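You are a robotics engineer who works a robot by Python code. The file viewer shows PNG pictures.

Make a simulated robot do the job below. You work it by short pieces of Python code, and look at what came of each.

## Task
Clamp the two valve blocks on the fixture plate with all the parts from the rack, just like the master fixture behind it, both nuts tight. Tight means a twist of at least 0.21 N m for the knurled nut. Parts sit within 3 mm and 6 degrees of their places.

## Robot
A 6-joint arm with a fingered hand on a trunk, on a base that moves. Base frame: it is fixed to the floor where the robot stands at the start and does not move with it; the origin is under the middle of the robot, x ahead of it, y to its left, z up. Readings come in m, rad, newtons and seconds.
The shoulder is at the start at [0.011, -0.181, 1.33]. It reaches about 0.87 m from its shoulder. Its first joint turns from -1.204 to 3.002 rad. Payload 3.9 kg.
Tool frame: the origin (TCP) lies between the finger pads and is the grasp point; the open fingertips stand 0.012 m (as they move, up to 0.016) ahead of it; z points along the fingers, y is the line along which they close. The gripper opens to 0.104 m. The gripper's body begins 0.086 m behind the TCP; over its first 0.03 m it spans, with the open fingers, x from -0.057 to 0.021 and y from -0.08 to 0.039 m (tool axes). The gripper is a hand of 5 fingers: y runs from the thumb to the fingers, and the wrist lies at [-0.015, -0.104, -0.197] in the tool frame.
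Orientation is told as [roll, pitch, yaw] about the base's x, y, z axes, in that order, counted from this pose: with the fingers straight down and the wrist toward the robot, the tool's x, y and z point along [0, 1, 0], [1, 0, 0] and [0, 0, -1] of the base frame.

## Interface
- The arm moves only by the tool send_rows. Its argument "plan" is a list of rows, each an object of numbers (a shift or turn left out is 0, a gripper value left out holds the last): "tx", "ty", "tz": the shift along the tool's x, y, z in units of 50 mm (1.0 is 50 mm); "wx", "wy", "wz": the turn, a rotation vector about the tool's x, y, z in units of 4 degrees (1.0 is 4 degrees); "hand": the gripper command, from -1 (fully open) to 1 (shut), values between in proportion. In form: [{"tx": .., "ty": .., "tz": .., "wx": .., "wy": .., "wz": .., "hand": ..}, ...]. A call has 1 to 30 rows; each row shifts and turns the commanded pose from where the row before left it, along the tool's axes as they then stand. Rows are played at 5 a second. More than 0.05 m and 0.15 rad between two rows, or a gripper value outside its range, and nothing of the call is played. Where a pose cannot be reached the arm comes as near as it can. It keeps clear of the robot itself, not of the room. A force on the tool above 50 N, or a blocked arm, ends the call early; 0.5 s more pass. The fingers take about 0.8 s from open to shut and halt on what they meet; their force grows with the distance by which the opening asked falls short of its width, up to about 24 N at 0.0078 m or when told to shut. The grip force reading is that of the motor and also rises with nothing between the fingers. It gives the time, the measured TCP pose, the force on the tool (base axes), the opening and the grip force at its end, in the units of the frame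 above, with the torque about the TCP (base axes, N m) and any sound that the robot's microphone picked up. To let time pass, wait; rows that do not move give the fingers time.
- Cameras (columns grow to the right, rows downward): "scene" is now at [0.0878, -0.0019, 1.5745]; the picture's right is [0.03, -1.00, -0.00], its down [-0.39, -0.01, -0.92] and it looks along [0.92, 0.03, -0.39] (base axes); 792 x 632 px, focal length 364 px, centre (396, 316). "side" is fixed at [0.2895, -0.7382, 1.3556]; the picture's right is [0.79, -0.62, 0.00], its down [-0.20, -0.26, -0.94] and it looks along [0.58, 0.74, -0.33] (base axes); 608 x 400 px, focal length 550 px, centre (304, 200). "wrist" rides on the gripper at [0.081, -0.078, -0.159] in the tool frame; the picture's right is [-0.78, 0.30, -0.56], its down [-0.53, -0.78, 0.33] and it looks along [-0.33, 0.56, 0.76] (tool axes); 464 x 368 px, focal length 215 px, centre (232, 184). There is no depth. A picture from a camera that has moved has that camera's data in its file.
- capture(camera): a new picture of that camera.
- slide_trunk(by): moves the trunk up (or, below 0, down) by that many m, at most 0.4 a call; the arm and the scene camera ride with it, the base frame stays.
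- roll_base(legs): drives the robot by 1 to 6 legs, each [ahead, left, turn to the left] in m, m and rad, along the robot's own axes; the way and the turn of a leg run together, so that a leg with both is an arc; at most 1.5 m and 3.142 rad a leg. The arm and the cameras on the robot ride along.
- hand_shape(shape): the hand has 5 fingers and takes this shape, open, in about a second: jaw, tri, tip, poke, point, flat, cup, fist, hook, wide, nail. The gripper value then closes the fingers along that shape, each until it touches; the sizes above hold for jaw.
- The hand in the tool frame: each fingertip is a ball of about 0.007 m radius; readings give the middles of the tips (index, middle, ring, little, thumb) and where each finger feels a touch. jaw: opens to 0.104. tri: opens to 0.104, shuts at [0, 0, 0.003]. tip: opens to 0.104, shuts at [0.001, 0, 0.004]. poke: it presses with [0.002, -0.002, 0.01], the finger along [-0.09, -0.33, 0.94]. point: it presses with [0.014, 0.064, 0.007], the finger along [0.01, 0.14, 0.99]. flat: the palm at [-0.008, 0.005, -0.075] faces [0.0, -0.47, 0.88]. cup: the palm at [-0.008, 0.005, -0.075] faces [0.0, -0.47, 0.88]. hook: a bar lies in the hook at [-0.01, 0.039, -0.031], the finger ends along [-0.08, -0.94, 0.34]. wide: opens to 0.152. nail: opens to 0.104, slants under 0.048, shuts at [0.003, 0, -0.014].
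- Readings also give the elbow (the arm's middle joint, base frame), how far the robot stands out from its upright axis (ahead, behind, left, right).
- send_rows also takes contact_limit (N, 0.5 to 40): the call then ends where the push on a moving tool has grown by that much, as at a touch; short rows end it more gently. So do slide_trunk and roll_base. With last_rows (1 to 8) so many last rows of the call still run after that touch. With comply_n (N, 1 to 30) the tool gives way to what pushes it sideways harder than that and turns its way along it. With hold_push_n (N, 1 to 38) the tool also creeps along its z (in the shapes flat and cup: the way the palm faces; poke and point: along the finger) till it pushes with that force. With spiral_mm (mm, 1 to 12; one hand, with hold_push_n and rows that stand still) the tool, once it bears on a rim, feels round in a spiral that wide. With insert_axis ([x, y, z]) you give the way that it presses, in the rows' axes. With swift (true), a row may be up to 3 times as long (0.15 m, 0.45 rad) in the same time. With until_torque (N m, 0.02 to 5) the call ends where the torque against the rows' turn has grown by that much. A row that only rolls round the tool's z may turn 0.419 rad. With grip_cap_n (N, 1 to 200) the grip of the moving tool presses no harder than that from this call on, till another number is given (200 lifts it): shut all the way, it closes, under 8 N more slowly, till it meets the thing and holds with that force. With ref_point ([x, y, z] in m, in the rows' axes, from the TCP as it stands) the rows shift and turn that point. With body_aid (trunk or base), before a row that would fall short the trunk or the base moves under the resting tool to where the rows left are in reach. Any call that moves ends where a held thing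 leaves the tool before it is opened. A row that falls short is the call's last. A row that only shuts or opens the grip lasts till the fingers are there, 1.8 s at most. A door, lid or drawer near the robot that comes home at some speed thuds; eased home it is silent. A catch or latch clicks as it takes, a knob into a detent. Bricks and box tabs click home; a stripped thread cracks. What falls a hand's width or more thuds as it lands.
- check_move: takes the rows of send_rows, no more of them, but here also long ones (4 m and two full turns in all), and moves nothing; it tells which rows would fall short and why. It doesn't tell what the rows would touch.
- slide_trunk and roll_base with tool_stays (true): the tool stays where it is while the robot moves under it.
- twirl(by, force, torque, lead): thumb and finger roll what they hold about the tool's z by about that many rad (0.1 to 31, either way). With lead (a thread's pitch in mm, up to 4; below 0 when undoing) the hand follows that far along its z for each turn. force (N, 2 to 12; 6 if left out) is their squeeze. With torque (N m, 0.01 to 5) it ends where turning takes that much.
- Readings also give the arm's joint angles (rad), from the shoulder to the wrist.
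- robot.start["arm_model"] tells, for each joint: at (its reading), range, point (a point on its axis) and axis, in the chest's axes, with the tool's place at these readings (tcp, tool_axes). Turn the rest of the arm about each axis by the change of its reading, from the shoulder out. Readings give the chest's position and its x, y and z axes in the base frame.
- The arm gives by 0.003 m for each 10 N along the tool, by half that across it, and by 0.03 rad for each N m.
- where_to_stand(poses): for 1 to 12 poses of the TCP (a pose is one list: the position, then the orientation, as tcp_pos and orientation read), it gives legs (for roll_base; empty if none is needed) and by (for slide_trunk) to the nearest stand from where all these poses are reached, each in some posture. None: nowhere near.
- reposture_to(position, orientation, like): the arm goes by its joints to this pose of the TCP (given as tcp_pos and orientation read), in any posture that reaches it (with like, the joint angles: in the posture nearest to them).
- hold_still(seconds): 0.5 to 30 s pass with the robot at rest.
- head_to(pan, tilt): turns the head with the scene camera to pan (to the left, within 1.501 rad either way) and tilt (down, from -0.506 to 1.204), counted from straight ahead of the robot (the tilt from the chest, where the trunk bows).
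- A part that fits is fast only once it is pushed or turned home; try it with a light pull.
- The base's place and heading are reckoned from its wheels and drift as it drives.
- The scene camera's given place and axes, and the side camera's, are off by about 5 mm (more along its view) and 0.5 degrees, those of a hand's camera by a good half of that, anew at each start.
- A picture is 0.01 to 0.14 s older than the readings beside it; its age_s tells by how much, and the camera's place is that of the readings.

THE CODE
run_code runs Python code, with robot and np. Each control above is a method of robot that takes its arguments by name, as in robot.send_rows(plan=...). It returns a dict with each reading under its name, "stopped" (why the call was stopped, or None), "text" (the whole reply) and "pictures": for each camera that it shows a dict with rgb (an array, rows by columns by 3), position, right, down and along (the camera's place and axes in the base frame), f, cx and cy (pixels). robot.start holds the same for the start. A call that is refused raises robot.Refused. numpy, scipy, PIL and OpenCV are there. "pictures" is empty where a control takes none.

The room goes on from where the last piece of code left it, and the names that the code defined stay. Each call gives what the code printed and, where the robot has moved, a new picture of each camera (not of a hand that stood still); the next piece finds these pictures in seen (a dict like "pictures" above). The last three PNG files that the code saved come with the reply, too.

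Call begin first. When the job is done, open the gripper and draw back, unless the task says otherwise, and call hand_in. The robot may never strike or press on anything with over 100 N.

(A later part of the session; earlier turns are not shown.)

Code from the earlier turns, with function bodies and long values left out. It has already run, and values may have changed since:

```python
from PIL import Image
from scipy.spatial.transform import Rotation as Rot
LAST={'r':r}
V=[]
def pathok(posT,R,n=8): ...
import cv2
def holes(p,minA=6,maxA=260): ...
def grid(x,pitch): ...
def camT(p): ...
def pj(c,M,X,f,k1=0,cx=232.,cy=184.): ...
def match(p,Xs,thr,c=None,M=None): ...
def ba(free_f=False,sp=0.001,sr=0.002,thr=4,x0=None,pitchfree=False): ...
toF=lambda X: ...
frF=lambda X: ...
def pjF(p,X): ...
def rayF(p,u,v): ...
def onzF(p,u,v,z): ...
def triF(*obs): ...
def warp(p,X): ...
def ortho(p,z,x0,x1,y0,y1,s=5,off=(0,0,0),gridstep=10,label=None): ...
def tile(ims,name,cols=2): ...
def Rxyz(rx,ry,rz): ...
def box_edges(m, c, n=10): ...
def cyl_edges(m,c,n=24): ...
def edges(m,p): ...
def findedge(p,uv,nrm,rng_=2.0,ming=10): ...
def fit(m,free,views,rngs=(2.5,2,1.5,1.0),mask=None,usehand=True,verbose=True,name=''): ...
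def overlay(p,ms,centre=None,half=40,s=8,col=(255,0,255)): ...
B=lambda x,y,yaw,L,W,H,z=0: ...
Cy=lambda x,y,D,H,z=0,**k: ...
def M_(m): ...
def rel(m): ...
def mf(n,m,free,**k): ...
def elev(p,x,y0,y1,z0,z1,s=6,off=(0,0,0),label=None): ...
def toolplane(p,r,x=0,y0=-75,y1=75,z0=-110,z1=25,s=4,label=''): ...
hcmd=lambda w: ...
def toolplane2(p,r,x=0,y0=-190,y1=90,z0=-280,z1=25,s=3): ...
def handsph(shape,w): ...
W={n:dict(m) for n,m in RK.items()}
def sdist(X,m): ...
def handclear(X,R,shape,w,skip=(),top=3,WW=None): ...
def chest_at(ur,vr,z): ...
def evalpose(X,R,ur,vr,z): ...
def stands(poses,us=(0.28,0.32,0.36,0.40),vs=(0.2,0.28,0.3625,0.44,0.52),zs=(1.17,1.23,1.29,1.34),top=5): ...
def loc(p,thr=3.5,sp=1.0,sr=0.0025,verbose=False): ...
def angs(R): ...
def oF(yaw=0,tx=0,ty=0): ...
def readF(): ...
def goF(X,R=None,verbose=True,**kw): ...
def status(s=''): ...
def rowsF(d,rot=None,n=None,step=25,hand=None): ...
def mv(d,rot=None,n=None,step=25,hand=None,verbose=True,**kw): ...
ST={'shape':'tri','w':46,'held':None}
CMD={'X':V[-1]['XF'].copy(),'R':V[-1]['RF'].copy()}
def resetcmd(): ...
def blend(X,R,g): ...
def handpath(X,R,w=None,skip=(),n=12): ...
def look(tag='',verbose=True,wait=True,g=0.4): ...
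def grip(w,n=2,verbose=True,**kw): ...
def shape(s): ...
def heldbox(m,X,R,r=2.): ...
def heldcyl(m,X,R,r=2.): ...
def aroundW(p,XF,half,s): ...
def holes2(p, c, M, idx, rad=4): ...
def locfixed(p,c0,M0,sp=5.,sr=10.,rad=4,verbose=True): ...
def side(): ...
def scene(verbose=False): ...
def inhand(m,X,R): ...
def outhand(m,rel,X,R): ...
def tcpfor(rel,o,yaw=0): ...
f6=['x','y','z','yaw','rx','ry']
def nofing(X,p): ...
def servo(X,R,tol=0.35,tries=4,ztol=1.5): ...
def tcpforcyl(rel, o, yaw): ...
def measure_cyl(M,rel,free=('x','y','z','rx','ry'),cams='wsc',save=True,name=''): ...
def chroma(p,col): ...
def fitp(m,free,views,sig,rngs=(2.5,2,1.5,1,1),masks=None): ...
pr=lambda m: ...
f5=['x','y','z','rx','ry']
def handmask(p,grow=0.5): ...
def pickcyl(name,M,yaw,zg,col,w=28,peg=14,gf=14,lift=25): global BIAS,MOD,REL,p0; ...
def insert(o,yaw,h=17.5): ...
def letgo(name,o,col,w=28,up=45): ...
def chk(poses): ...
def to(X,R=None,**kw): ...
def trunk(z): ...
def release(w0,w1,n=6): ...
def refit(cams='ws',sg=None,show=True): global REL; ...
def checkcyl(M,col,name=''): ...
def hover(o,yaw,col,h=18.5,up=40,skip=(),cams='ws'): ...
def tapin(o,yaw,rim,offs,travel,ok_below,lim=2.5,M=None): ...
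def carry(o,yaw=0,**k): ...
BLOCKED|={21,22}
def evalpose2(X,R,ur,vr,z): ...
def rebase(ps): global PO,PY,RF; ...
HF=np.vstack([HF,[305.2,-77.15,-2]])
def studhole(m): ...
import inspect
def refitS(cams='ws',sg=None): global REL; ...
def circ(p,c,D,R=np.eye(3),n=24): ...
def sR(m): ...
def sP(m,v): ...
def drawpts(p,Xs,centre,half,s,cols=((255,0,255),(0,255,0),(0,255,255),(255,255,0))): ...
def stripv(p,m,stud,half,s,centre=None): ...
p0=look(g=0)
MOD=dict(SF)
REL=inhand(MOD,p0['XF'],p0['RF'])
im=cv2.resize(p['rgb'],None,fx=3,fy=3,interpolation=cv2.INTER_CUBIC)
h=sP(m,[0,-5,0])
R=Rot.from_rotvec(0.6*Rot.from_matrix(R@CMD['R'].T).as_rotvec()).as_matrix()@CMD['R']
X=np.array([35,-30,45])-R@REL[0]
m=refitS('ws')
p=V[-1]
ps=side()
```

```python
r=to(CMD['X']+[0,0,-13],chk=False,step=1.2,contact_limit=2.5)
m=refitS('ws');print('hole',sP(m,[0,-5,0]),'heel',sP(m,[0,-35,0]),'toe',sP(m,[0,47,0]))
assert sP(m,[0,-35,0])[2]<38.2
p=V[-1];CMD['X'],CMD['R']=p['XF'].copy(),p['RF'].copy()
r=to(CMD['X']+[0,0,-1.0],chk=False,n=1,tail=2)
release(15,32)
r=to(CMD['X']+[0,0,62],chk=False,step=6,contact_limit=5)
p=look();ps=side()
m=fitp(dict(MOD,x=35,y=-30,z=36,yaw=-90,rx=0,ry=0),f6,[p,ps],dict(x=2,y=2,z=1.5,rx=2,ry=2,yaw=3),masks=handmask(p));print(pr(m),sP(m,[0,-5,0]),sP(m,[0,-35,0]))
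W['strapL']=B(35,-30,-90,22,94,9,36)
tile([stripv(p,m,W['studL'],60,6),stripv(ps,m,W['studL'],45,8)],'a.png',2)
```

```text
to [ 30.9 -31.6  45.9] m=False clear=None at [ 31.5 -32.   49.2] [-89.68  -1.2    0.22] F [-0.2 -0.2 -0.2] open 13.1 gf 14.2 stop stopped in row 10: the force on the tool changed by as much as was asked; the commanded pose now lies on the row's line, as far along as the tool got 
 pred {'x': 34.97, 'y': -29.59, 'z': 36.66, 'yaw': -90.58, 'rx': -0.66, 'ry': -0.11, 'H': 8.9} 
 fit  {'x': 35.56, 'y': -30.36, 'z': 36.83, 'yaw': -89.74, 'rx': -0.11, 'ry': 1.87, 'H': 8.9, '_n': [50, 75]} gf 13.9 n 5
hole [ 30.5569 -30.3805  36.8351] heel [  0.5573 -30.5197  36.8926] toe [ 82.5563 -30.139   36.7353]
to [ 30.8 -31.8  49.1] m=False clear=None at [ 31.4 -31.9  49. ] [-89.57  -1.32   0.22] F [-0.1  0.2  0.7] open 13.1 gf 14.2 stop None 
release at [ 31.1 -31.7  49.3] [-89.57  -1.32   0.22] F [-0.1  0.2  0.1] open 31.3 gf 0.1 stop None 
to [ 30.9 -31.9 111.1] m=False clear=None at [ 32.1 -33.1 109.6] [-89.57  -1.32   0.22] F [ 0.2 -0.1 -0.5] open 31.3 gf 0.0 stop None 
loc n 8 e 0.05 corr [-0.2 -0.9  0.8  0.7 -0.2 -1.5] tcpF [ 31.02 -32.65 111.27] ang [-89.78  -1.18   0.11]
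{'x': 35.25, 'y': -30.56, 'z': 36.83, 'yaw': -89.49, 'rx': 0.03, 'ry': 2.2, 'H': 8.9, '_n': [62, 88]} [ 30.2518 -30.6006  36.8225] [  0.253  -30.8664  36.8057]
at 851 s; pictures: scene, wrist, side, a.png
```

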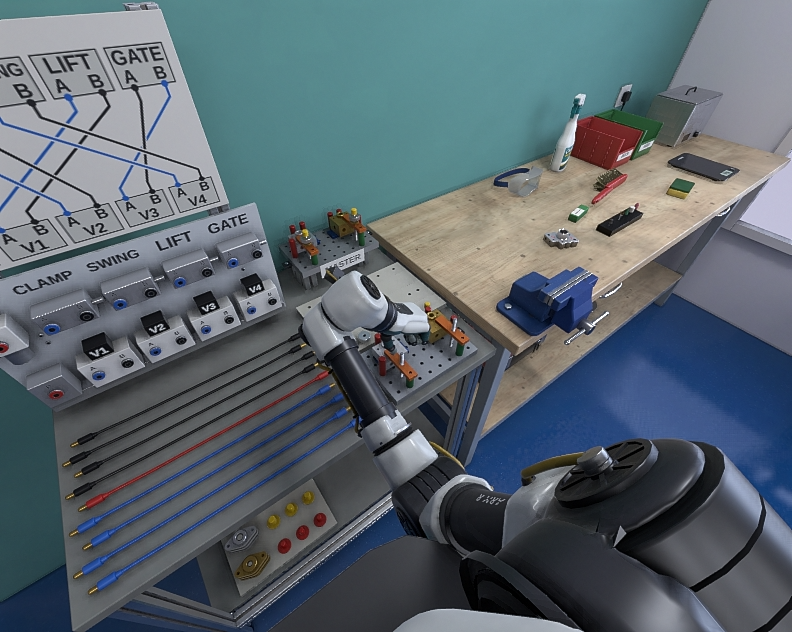

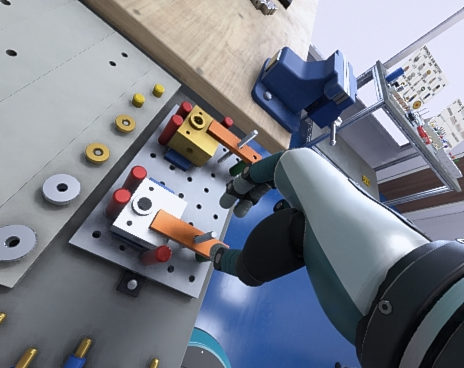

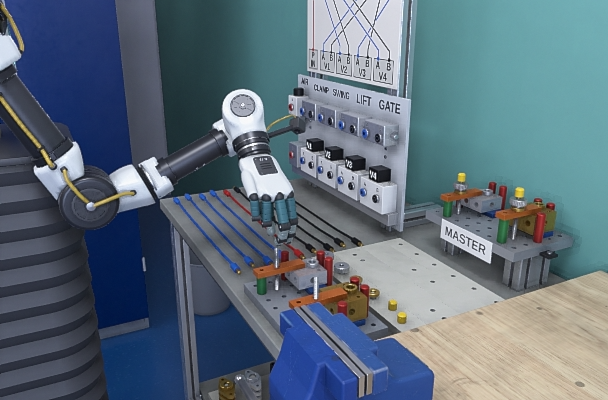

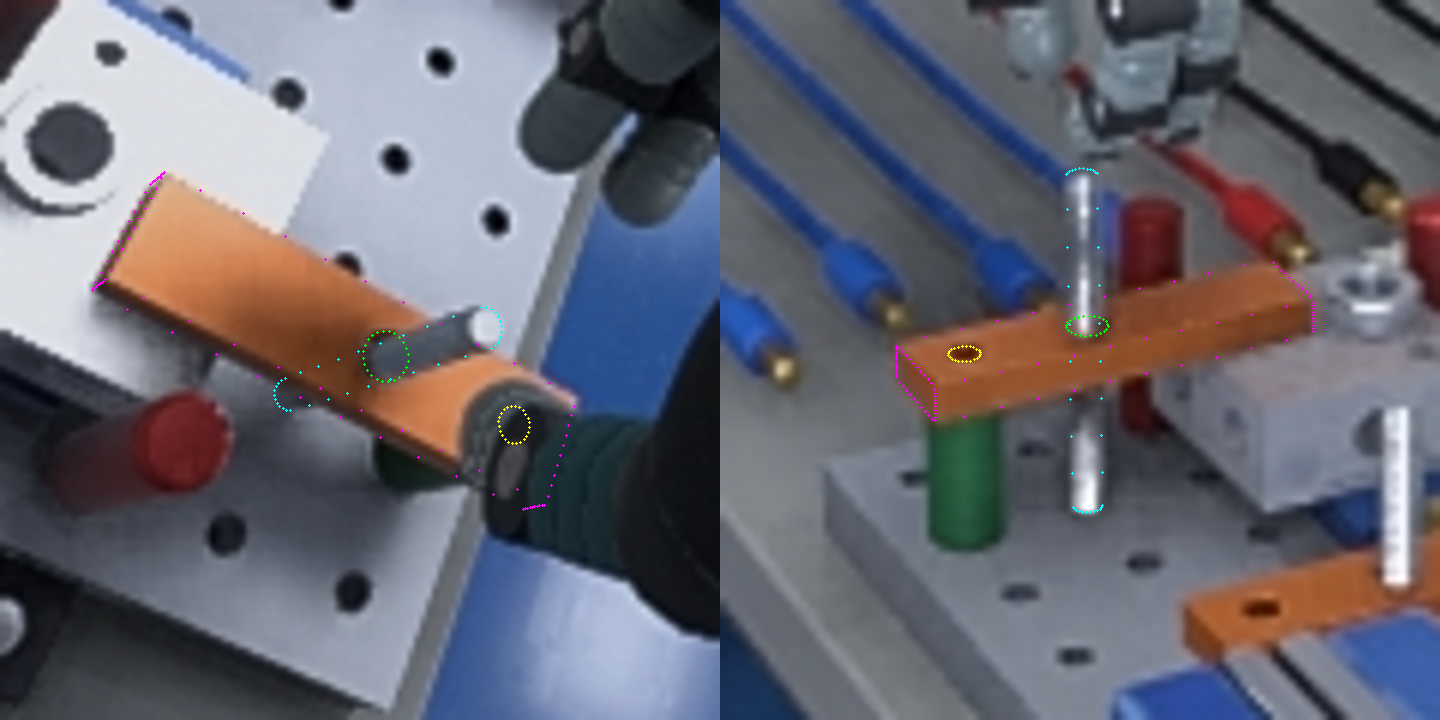

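```python
to([60,-40,125],step=12,verbose=False)
to([140,-70,130],oF(-45),step=15,verbose=False)
to([185,-110,100],oF(0),step=15)
trunk(1.26)
to([175,-110,60],oF(0),step=15,w=36)
p=look();ps=side();pc=scene()
def crop(p,X,half,s):
    return drawpts(p,[],X,half,s)
tile([crop(ps,[170,-22,8],18,20),crop(ps,[170,-133,8],18,20),crop(ps,[450,-30,75+65],24,15),crop(ps,[450,-180,75+75],24,15)],'a.png',2)
tile([crop(p,[170,-22,8],36,10),crop(p,[170,-77,8],24,15),crop(p,[170,-133,8],24,15),crop(p,[450,-180,75+75],30,12)],'b.png',2)
print({k:W[k] for k in W if k[:3] in('nut','was','cap')})
```

```text
to [ 185. -110.  100.] m=0.56 clear=(53.8, 'pin1', 'thumb') at [ 184.7 -110.    97.9] [-0.01  0.23 -0.34] F [ 0.3 -0.1 -0.1] open 31.3 gf 0.1 stop None 
trunk [0.4119, 0.421, 1.2594] None shift [-0.5  1.3 -0.2]
to [ 175. -110.   60.] m=0.59 clear=(34.9, 'pin3', 'thumb') at [ 173.5 -110.5   59.8] [-0.07 -0.06  0.11] F [0.6 0.1 1. ] open 34.9 gf 0.0 stop None 
loc n 19 e 0.09 corr [ 0.1  0.4  1.2 -3.5  1.8 -1.5] tcpF [ 174.31 -111.28   59.17] ang [-0.2  -0.24  0.19]
{'nut0': {'x': 169.96362431391373, 'y': 34.51908159039935, 'z': -2, 'D': 30, 'H': 16}, 'nut1': {'x': 170.61790854808683, 'y': -23.192398254500326, 'z': -2, 'D': 30, 'H': 16}, 'wash0': {'x': 170.11860489324573, 'y': -77.47040032258644, 'z': -2, 'D': 24, 'H': 12.5}, 'wash1': {'x': 170.07074009438543, 'y': -133.46983920919524, 'z': -2, 'D': 24, 'H': 12.5}, 'cap0': {'x': 179.00474199187937, 'y': -180.53340797028605, 'z': -2, 'D': 14.814572867074206, 'H': 13.5, 'silonly': 1}, 'cap1': {'x': 168.52146350499922, 'y': -220.8386294478516, 'z': -2, 'D': 14.767289071774597, 'H': 13.5, 'silonly': 1}}
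at 860 s; pictures: scene, wrist, side, a.png, b.png
```

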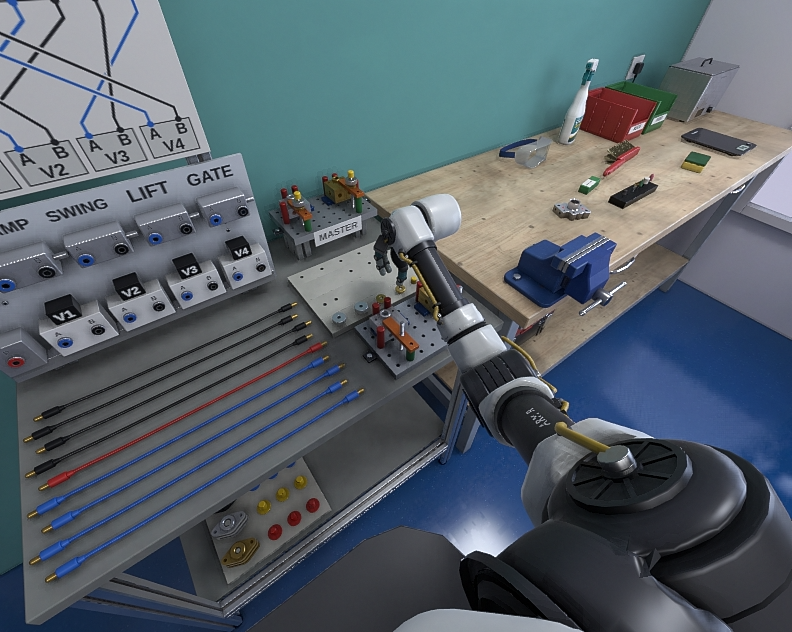

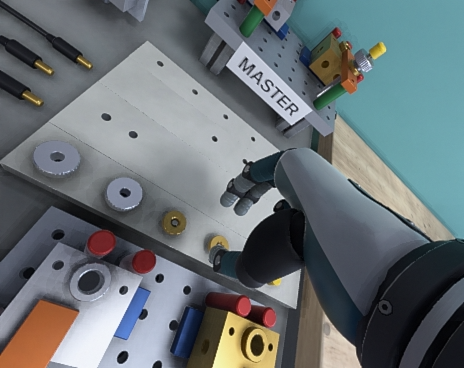

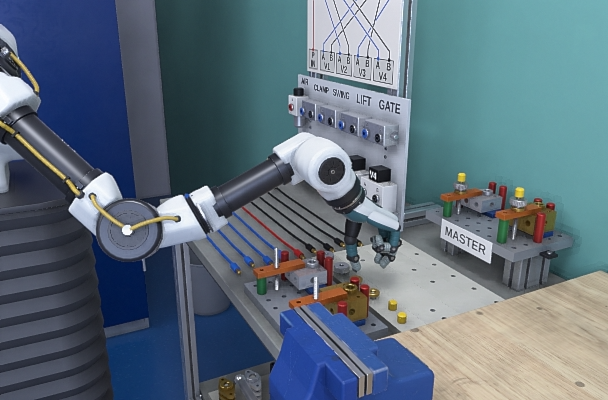

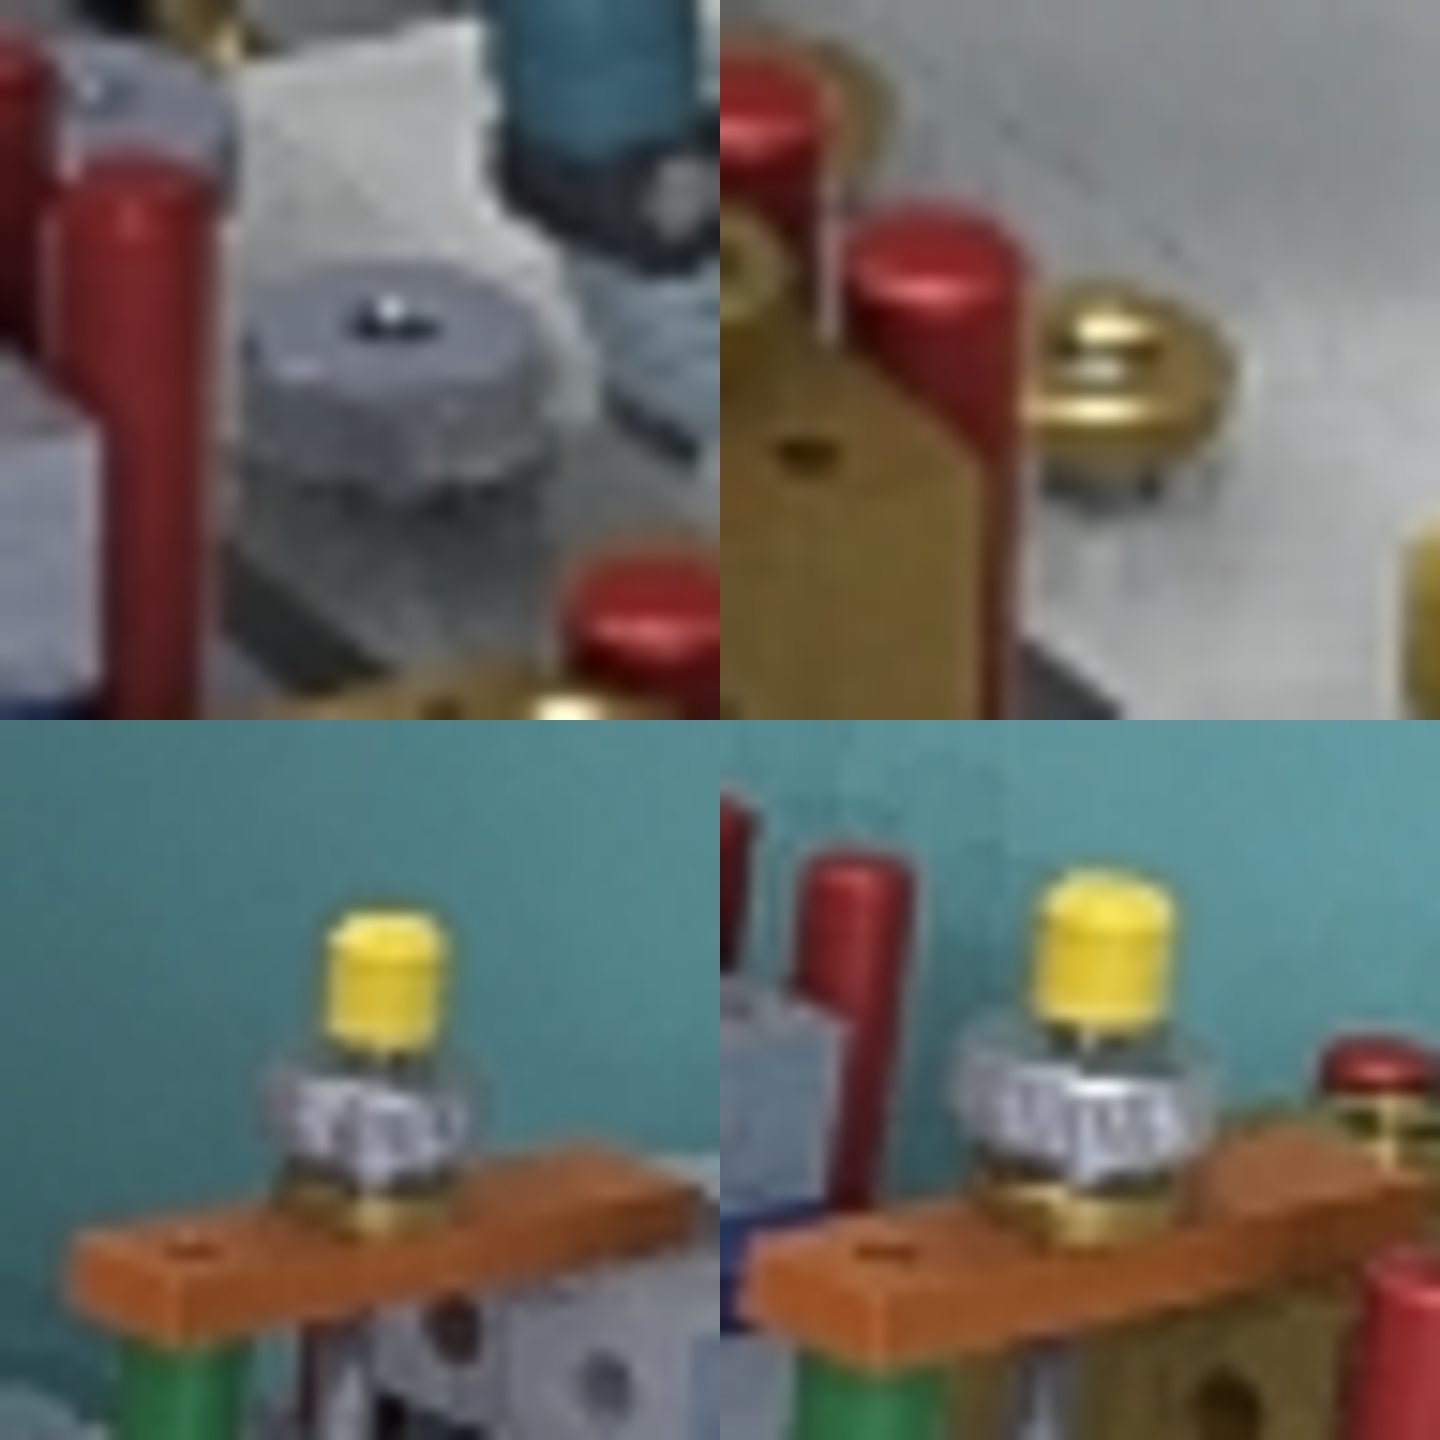

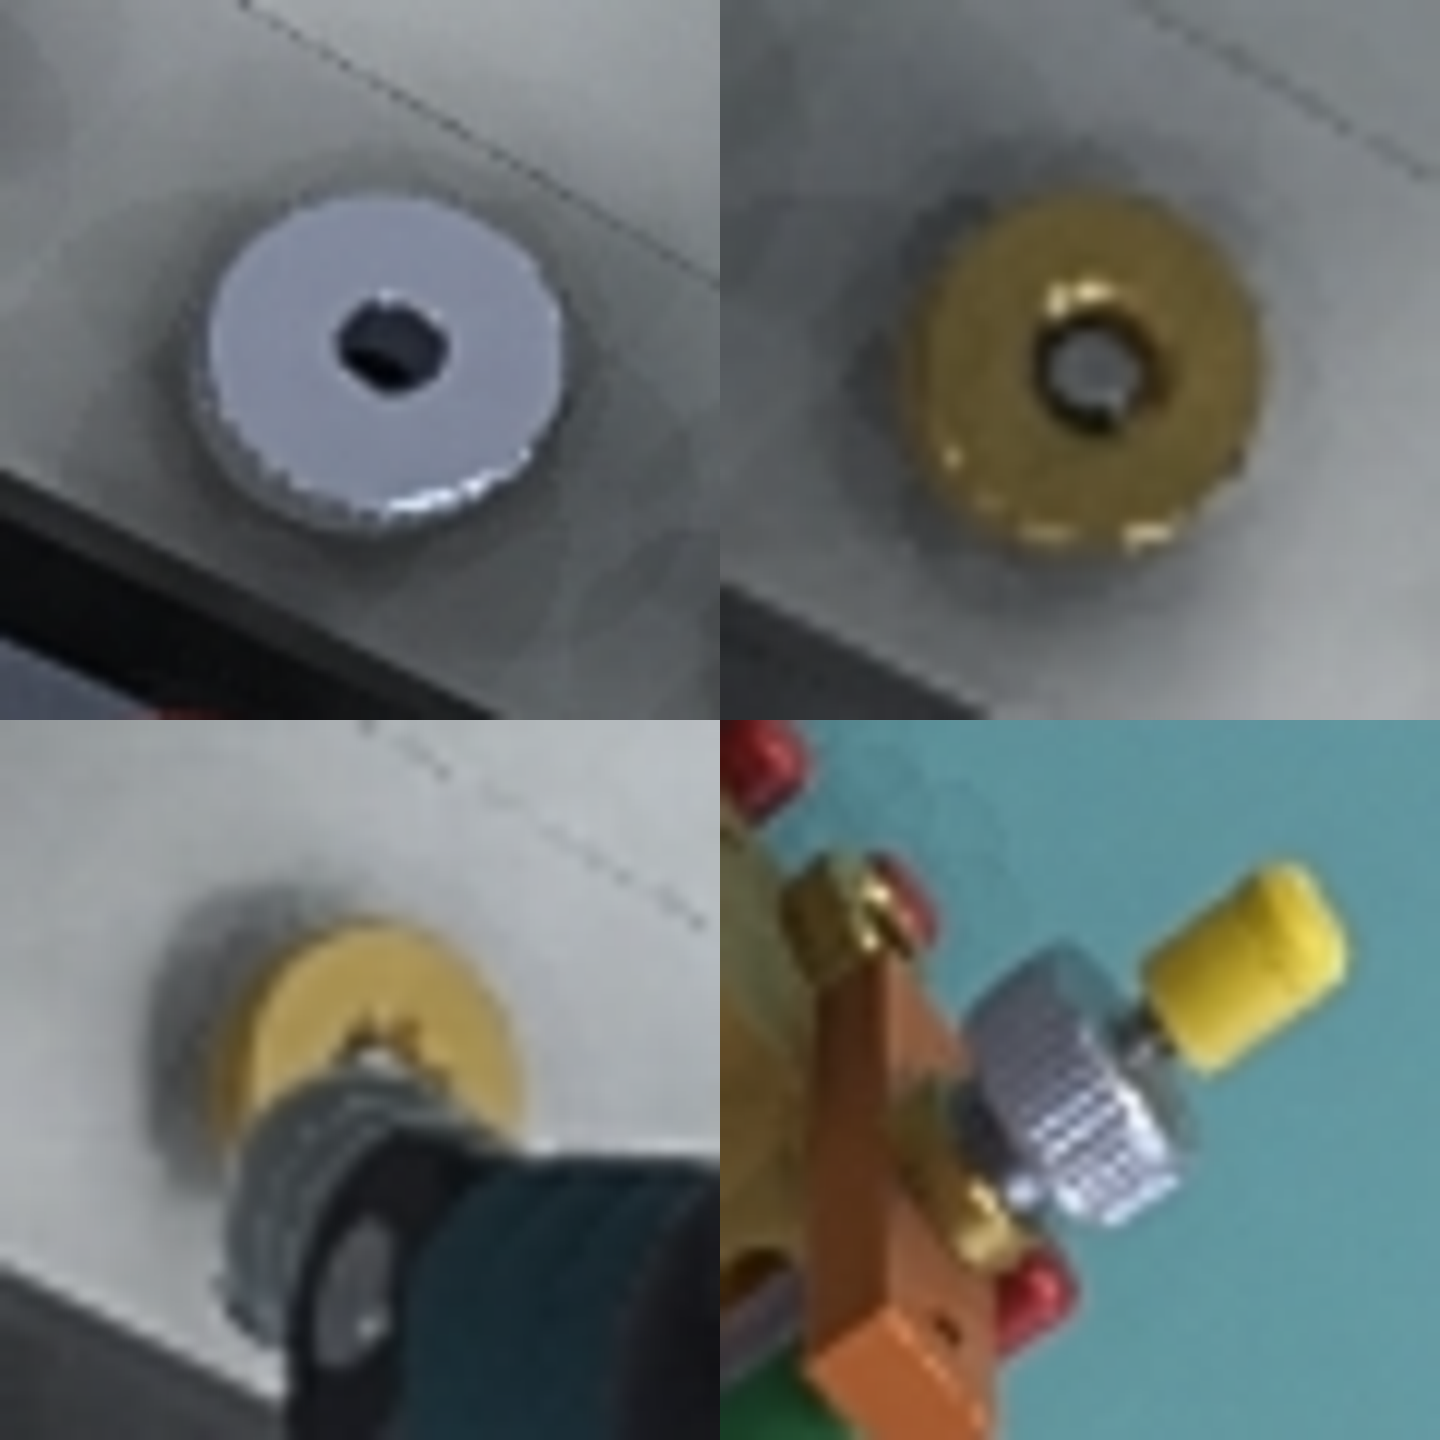

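```python
good=[v for v in V[-45:] if v['n']>=9]
print([(i,np.round(v['XF']).tolist(),round(angs(v['RF'])[0])) for i,v in enumerate(good)])
```

```text
[(0, [-1.0, -179.0, 59.0], -75), (1, [-1.0, -179.0, 59.0], -75), (2, [-1.0, -179.0, 59.0], -75), (3, [-1.0, -178.0, 44.0], -75), (4, [-1.0, -110.0, 96.0], -75), (5, [256.0, -131.0, 60.0], 3), (6, [261.0, -109.0, 28.0], 3), (7, [262.0, -110.0, 28.0], 3), (8, [263.0, -111.0, 12.0], 3), (9, [263.0, -111.0, 12.0], 3), (10, [261.0, -111.0, 12.0], 3), (11, [262.0, -111.0, 17.0], 3), (12, [229.0, -119.0, 140.0], 3), (13, [29.0, -181.0, 131.0], -89), (14, [30.0, -182.0, 114.0], -87), (15, [31.0, -182.0, 113.0], -87), (16, [30.0, -181.0, 113.0], -87), (17, [30.0, -181.0, 113.0], -87), (18, [30.0, -181.0, 113.0], -87), (19, [30.0, -181.0, 113.0], -87), (20, [30.0, -182.0, 97.0], -87), (21, [30.0, -182.0, 97.0], -87), (22, [31.0, -181.0, 73.0], -88), (23, [30.0, -181.0, 62.0], -88), (24, [31.0, -180.0, 124.0], -88), (25, [219.0, -117.0, 45.0], 4), (26, [219.0, -117.0, 17.0], 4), (27, [220.0, -115.0, 16.0], 4), (28, [219.0, -115.0, 15.0], 4), (29, [220.0, -115.0, 12.0], 4), (30, [219.0, -115.0, 17.0], 4), (31, [215.0, -109.0, 135.0], 4), (32, [174.0, -111.0, 59.0], 0)]
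at 860 s; pictures: none, as the robot has not moved
```

```python
vs=[good[i] for i in (4,5,8,13,20,25,28,30,32)]+[V[-2],V[-8]]
res={}
ims=[]
for k,(D,H,z) in dict(wash0=(24,5,5.3),wash1=(24,5,5.3),nut0=(30,10,4),nut1=(30,10,4)).items():
    m=Cy(W[k]['x'],W[k]['y'],D,H,z)
    use=vs+[ps] if k in('nut1',) else vs
    if k=='wash1': use=[v for v in use if v is not good[32]]
    m=fitp(m,['x','y','z','D','H'],use,dict(x=2,y=2,z=2,D=2,H=2));res[k]=m
    print(k,{a:round(m[a],2) for a in 'xyzDH'},'top',round(m['z']+m['H'],2),m['_n'])
    ims+=[overlay(v,[m],half=36,s=5) for v in (good[30],good[25],V[-2],ps)]
tile(ims,'a.png',4)
```

```text
wash0 {'x': 170.31, 'y': -77.46, 'z': 10.27, 'D': 23.02, 'H': 0.74} top 11.01 [35, 33, 35, 34, 33, 29, 33, 36, 36]
wash1 {'x': 170.24, 'y': -133.37, 'z': 10.96, 'D': 23.06, 'H': 0.08} top 11.04 [35, 35, 21, 35, 35, 35, 34, 35, 35, 35]
nut0 {'x': 170.82, 'y': 35.08, 'z': 1.65, 'D': 29.32, 'H': 9.67} top 11.32 [26, 25, 26, 41, 31, 24]
nut1 {'x': 171.21, 'y': -23.31, 'z': 2.56, 'D': 29.48, 'H': 10.88} top 13.44 [33, 21, 47, 45, 47, 49, 44, 46, 49]
at 860 s; pictures: a.png
```

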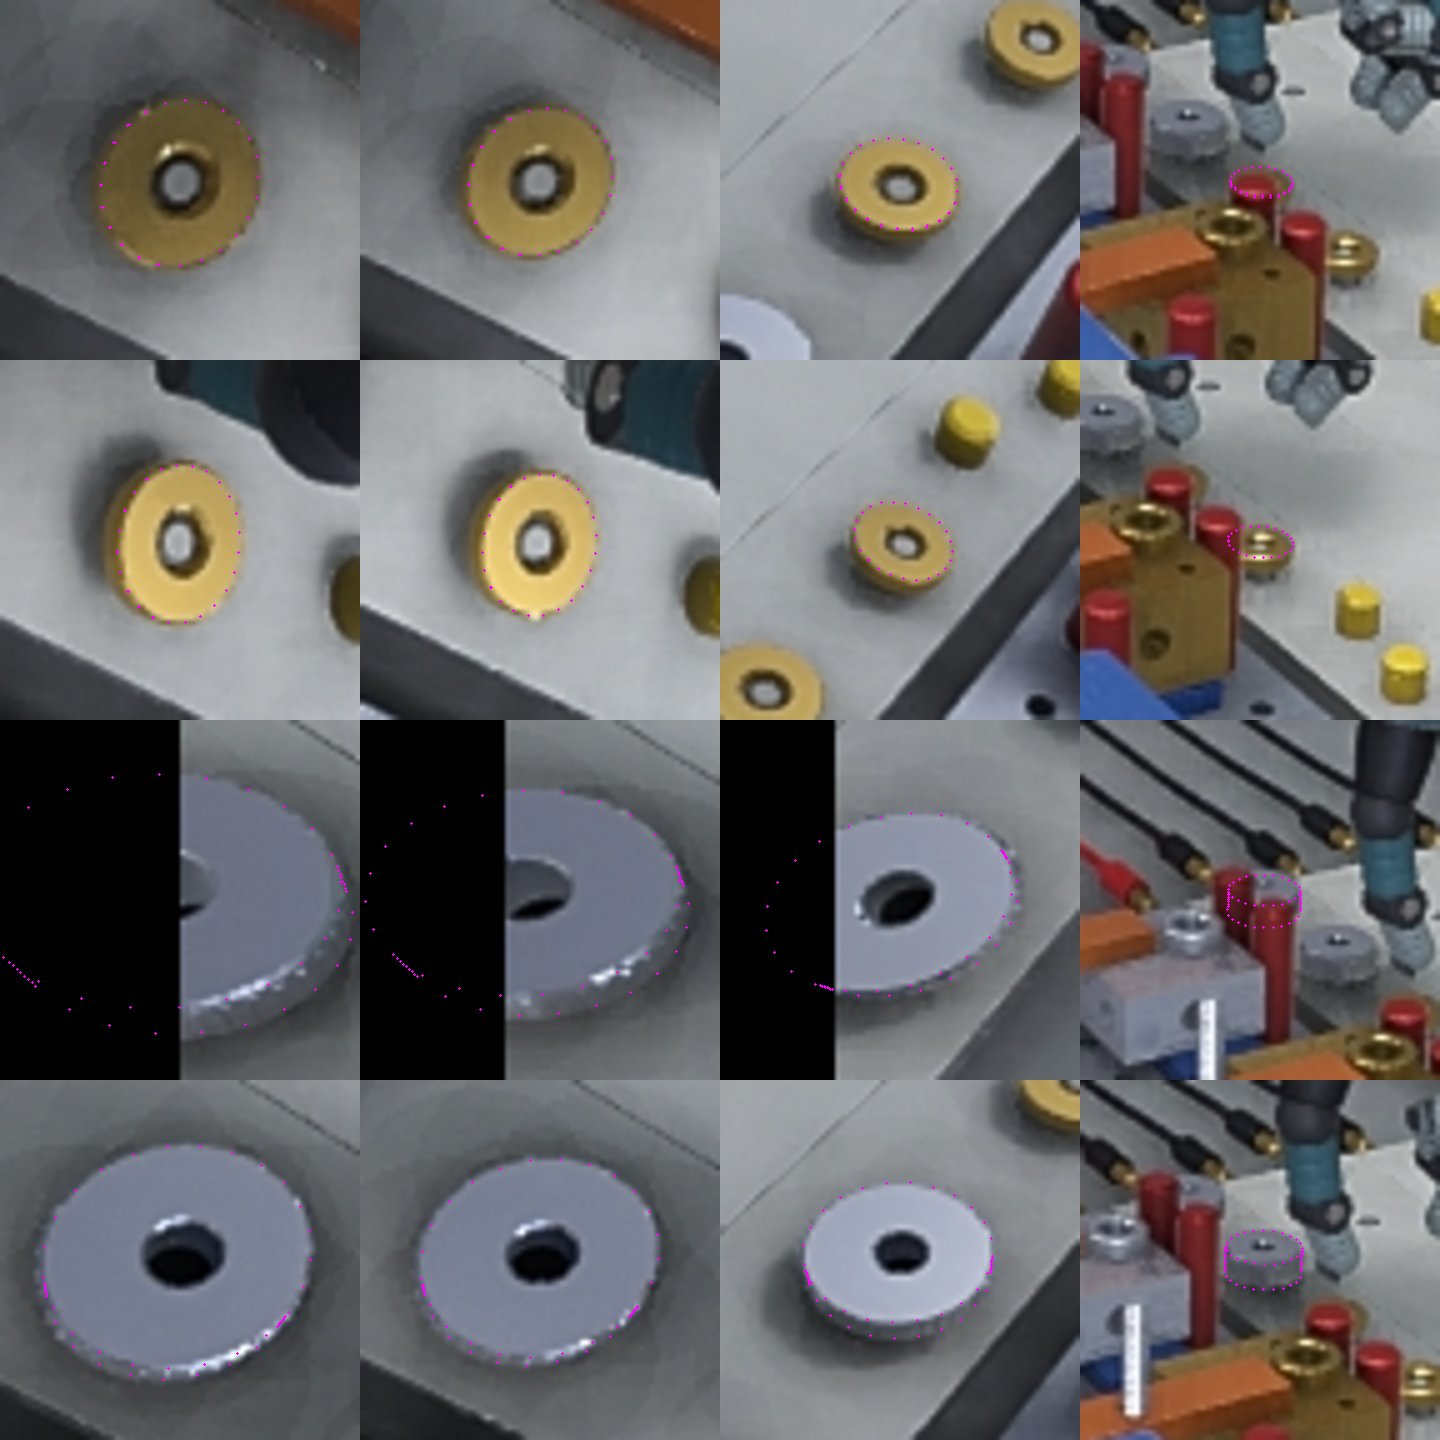

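```python
WM=dict(D=23.05,H=0.1,nobot=1)
def refitW(cams='w',sg=None,tag='a.png'):
    global REL
    p=look(g=0.4,verbose=False);vs=[p]+([side()] if 's' in cams else [])+([scene()] if 'c' in cams else [])
    m0=outhand(MOD,REL,p['XF'],p['RF'])
    m=fitp(m0,f5,vs,sg or dict(x=2,y=2,z=1.0,rx=4,ry=4),rngs=(3,2.5,2,1.5,1,1),masks=handmask(p))
    print(' pred',pr(m0),'\n fit ',pr(m),'gf',LAST['r']['grasp_force'],'n',p['n'])
    if len(vs)==1: vs=vs+[side()]
    tile([overlay(v,[m],half=(36 if v is p else 24),s=(10 if v is p else 15)) for v in vs],tag,len(vs))
    REL=inhand(m,p['XF'],p['RF']);return m
def pickw(name,yaw=0):
    global MOD,REL,p0
    w=res[name];R=oF(yaw);X=np.array([w['x'],w['y'],12.7])
    print(handclear(X,R,'tri',35,skip=('rack',),top=4))
    to(X+[0,0,22],R,w=35,step=12,verbose=False);servo(X+[0,0,22],R,tol=0.8,tries=2)
    to(X+[0,0,3],R,step=6,skip=('rack',name),verbose=False);servo(X+[0,0,3],R,tol=0.5)
    r=to(X,R,chk=False,step=1.5,contact_limit=3);print(r['touch'])
    r=grip(0,n=3,grip_cap_n=9);print(r['touch'])
    p0=look(g=0)
    MOD=dict(WM,x=w['x'],y=w['y'],z=10.95);REL=inhand(MOD,p0['XF'],p0['RF']);print(REL[0])
    m=refitW();print(REL[0])
pickw('wash1')
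```

```text
[(5.3, 'wash1', 'thumb'), (5.9, 'plate', 'thumb'), (8.5, 'pin3', 'thumb'), (16.8, 'brass', 'thumb')]
servo 1 err [ 0.61 -0.2  -0.14] n 17 cmd-X [ 0.19  0.28 -0.19]
servo 3 err [ 0.   -0.02  1.  ] n 13 cmd-X [ 0.01  0.08 -0.18]
to [ 170.2 -133.4   12.7] m=False clear=None at [ 169.1 -134.    12.5] [-0.07 -0.23  0.  ] F [-0.2 -0.   0.3] open 34.9 gf 0.0 stop None 
Traceback (most recent call last):
  File "code117", line 22, in <module>
    pickw('wash1')
    ~~~~~^^^^^^^^^
  File "code117", line 17, in pickw
    r=to(X,R,chk=False,step=1.5,contact_limit=3);print(r['touch'])
                                                       ~^^^^^^^^^
KeyError: 'touch'
at 868 s; pictures: scene, wrist, side
```

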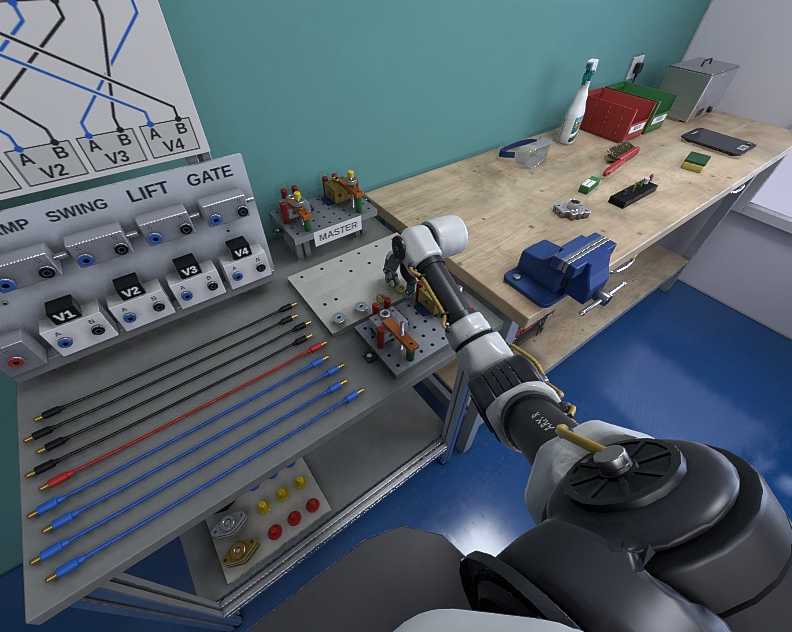

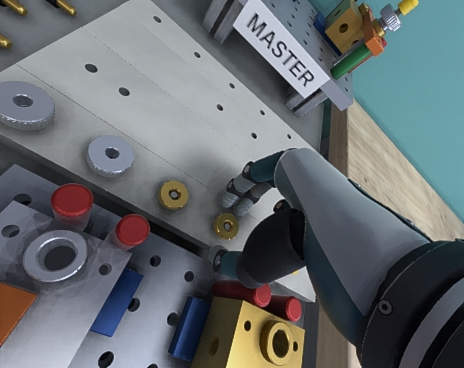

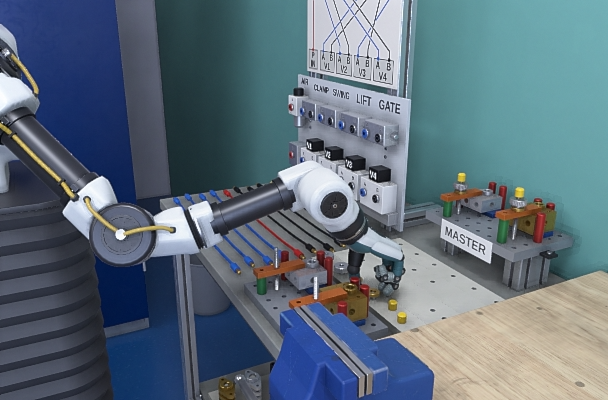

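```python
p=look(g=0)
w=res['wash1']
if p['XF'][2]>12.9: to(CMD['X']+[w['x']-p['XF'][0],w['y']-p['XF'][1],12.4-p['XF'][2]],chk=False,n=1,tail=2);p=look(g=0)
r=grip(0,n=3,grip_cap_n=9);print(r.get('touch'))
p0=look(g=0)
MOD=dict(WM,x=w['x'],y=w['y'],z=10.95);REL=inhand(MOD,p0['XF'],p0['RF']);print(REL[0])
m=refitW();print(REL[0])
```

```text
loc n 13 e 0.10 corr [ 0.9 -0.1  0.5 -2.5  2.5  1.8] tcpF [ 170.02 -133.66   14.22] ang [-0.05 -0.35  0.04]
to [ 170.3 -133.2   10.9] m=False clear=None at [ 170.1 -133.7   10.5] [-0.07 -0.23 -0.06] F [ 0.  -0.3  1.3] open 35.4 gf 0.0 stop None 
loc n 14 e 0.06 corr [-0.1 -0.5  2.3 -1.1  3.4 -0.8] tcpF [ 170.15 -132.62   12.19] ang [-0.04 -0.27 -0.08]
grip at [ 170.8 -132.9   11.2] [-0.07 -0.23  0.  ] F [ 0.3 -0.   2.4] open 16.4 gf 9.1 stop None 
   tips [[8.7, 14.8, 3.8], [-7.9, 13.9, 3.5], [-0.7, -15.9, 3.1]]
[[0.0061, 0.0122, 0.0058], [-0.0059, 0.0102, 0.004], None, None, [-0.0003, -0.0109, 0.0041]]
loc n 13 e 0.05 corr [-0.6 -0.3  0.7 -1.1  2.4  0.3] tcpF [ 169.72 -133.01   12.11] ang [-0.11 -0.32  0.1 ]
[-0.3548  0.5176  1.1645]
 pred {'x': 170.23, 'y': -133.4, 'z': 11.02, 'rx': -0.01, 'ry': 0.01, 'D': 23.05, 'H': 0.1} 
 fit  {'x': 170.3, 'y': -132.77, 'z': 11.19, 'rx': -2.8, 'ry': -2.78, 'D': 23.05, 'H': 0.1, '_n': [15]} gf 9.3 n 13
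[0.2712 0.5869 0.9878]
at 874 s; pictures: scene, wrist, side, a.png
```

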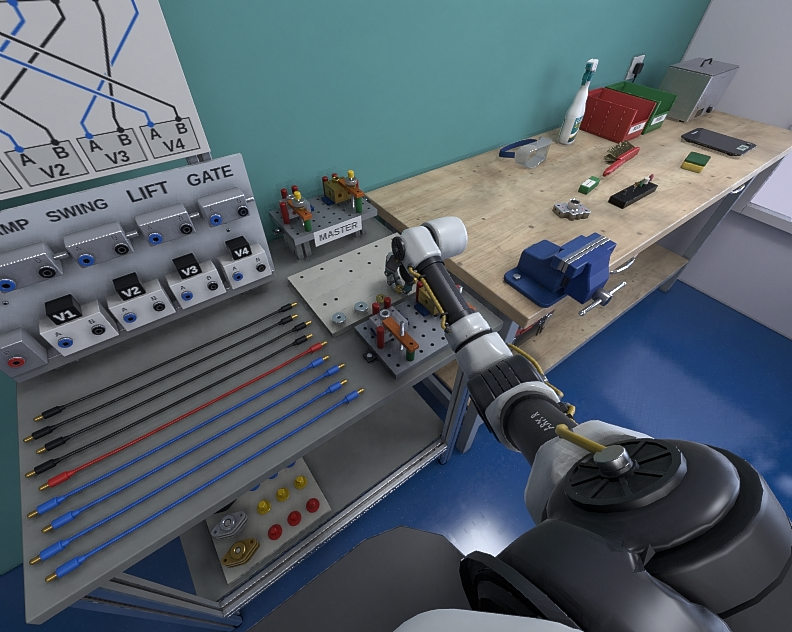

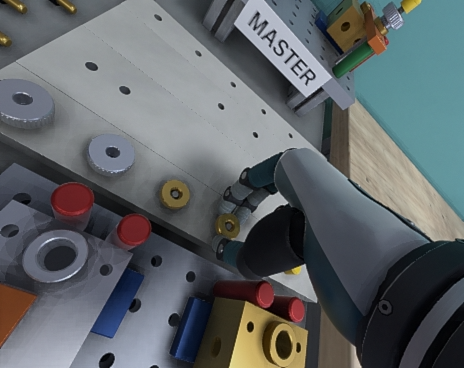

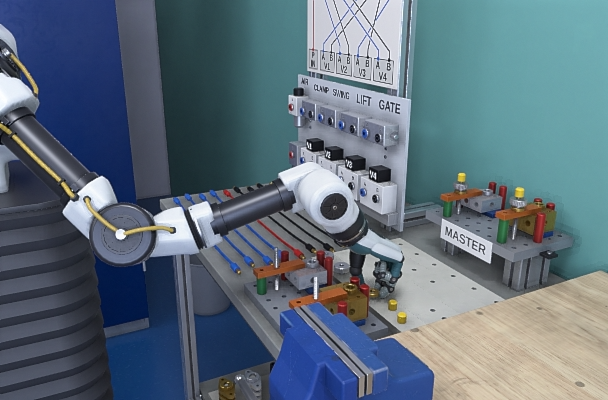

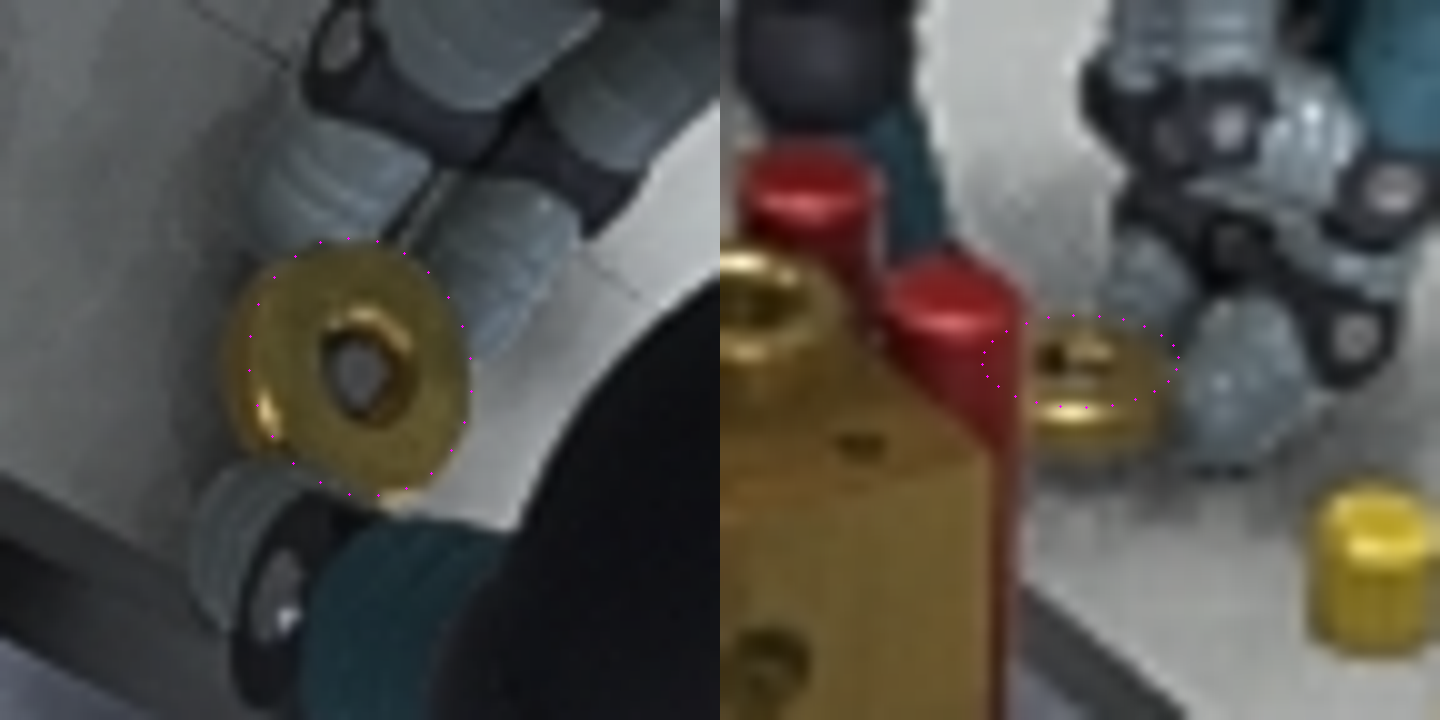

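```python
r=to(CMD['X']+[0,0,10],chk=False,step=1.5,contact_limit=5);print(r.get('touch'))
m=refitW();print(REL[0])
assert r['opening']>0.013
del W['wash1'];p=V[-1]
ST['held']=heldcyl(Cy(m['x'],m['y'],24,5,m['z']-5),p['XF'],p['RF'])
to(CMD['X']+[3,0,60],step=8,skip=('rack','plate'))
m=refitW('ws');print(REL[0])
```

```text
to [ 170.  -133.2   21.4] m=False clear=None at [ 168.1 -132.    19.7] [-0.07 -0.23  0.  ] F [-1.2 -0.1  0.8] open 16.5 gf 9.0 stop None 
[[0.0063, 0.0099, 0.004], [-0.0065, 0.0098, 0.0041], None, None, [0.0, -0.0111, 0.0037]]
 pred {'x': 169.6, 'y': -131.91, 'z': 19.56, 'rx': -2.85, 'ry': -2.94, 'D': 23.05, 'H': 0.1} 
 fit  {'x': 169.54, 'y': -131.87, 'z': 19.6, 'rx': -3.82, 'ry': -2.05, 'D': 23.05, 'H': 0.1, '_n': [15]} gf 9.0 n 14
[0.3069 0.5235 0.9513]
to [ 172.5 -132.7   80.9] m=0.63 clear=(15.5, 'pin3', 'thumb') at [ 171.9 -131.3   80.9] [-0.07 -0.23  0.  ] F [-0.7  0.4  0.4] open 16.3 gf 8.6 stop None 
 pred {'x': 172.11, 'y': -131.78, 'z': 80.24, 'rx': -3.82, 'ry': -2.06, 'D': 23.05, 'H': 0.1} 
 fit  {'x': 171.7, 'y': -131.94, 'z': 80.08, 'rx': -4.34, 'ry': -1.57, 'D': 23.05, 'H': 0.1, '_n': [14, 13]} gf 9.1 n 20
[0.1461 0.1119 1.1074]
at 879 s; pictures: scene, wrist, side, a.png
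```

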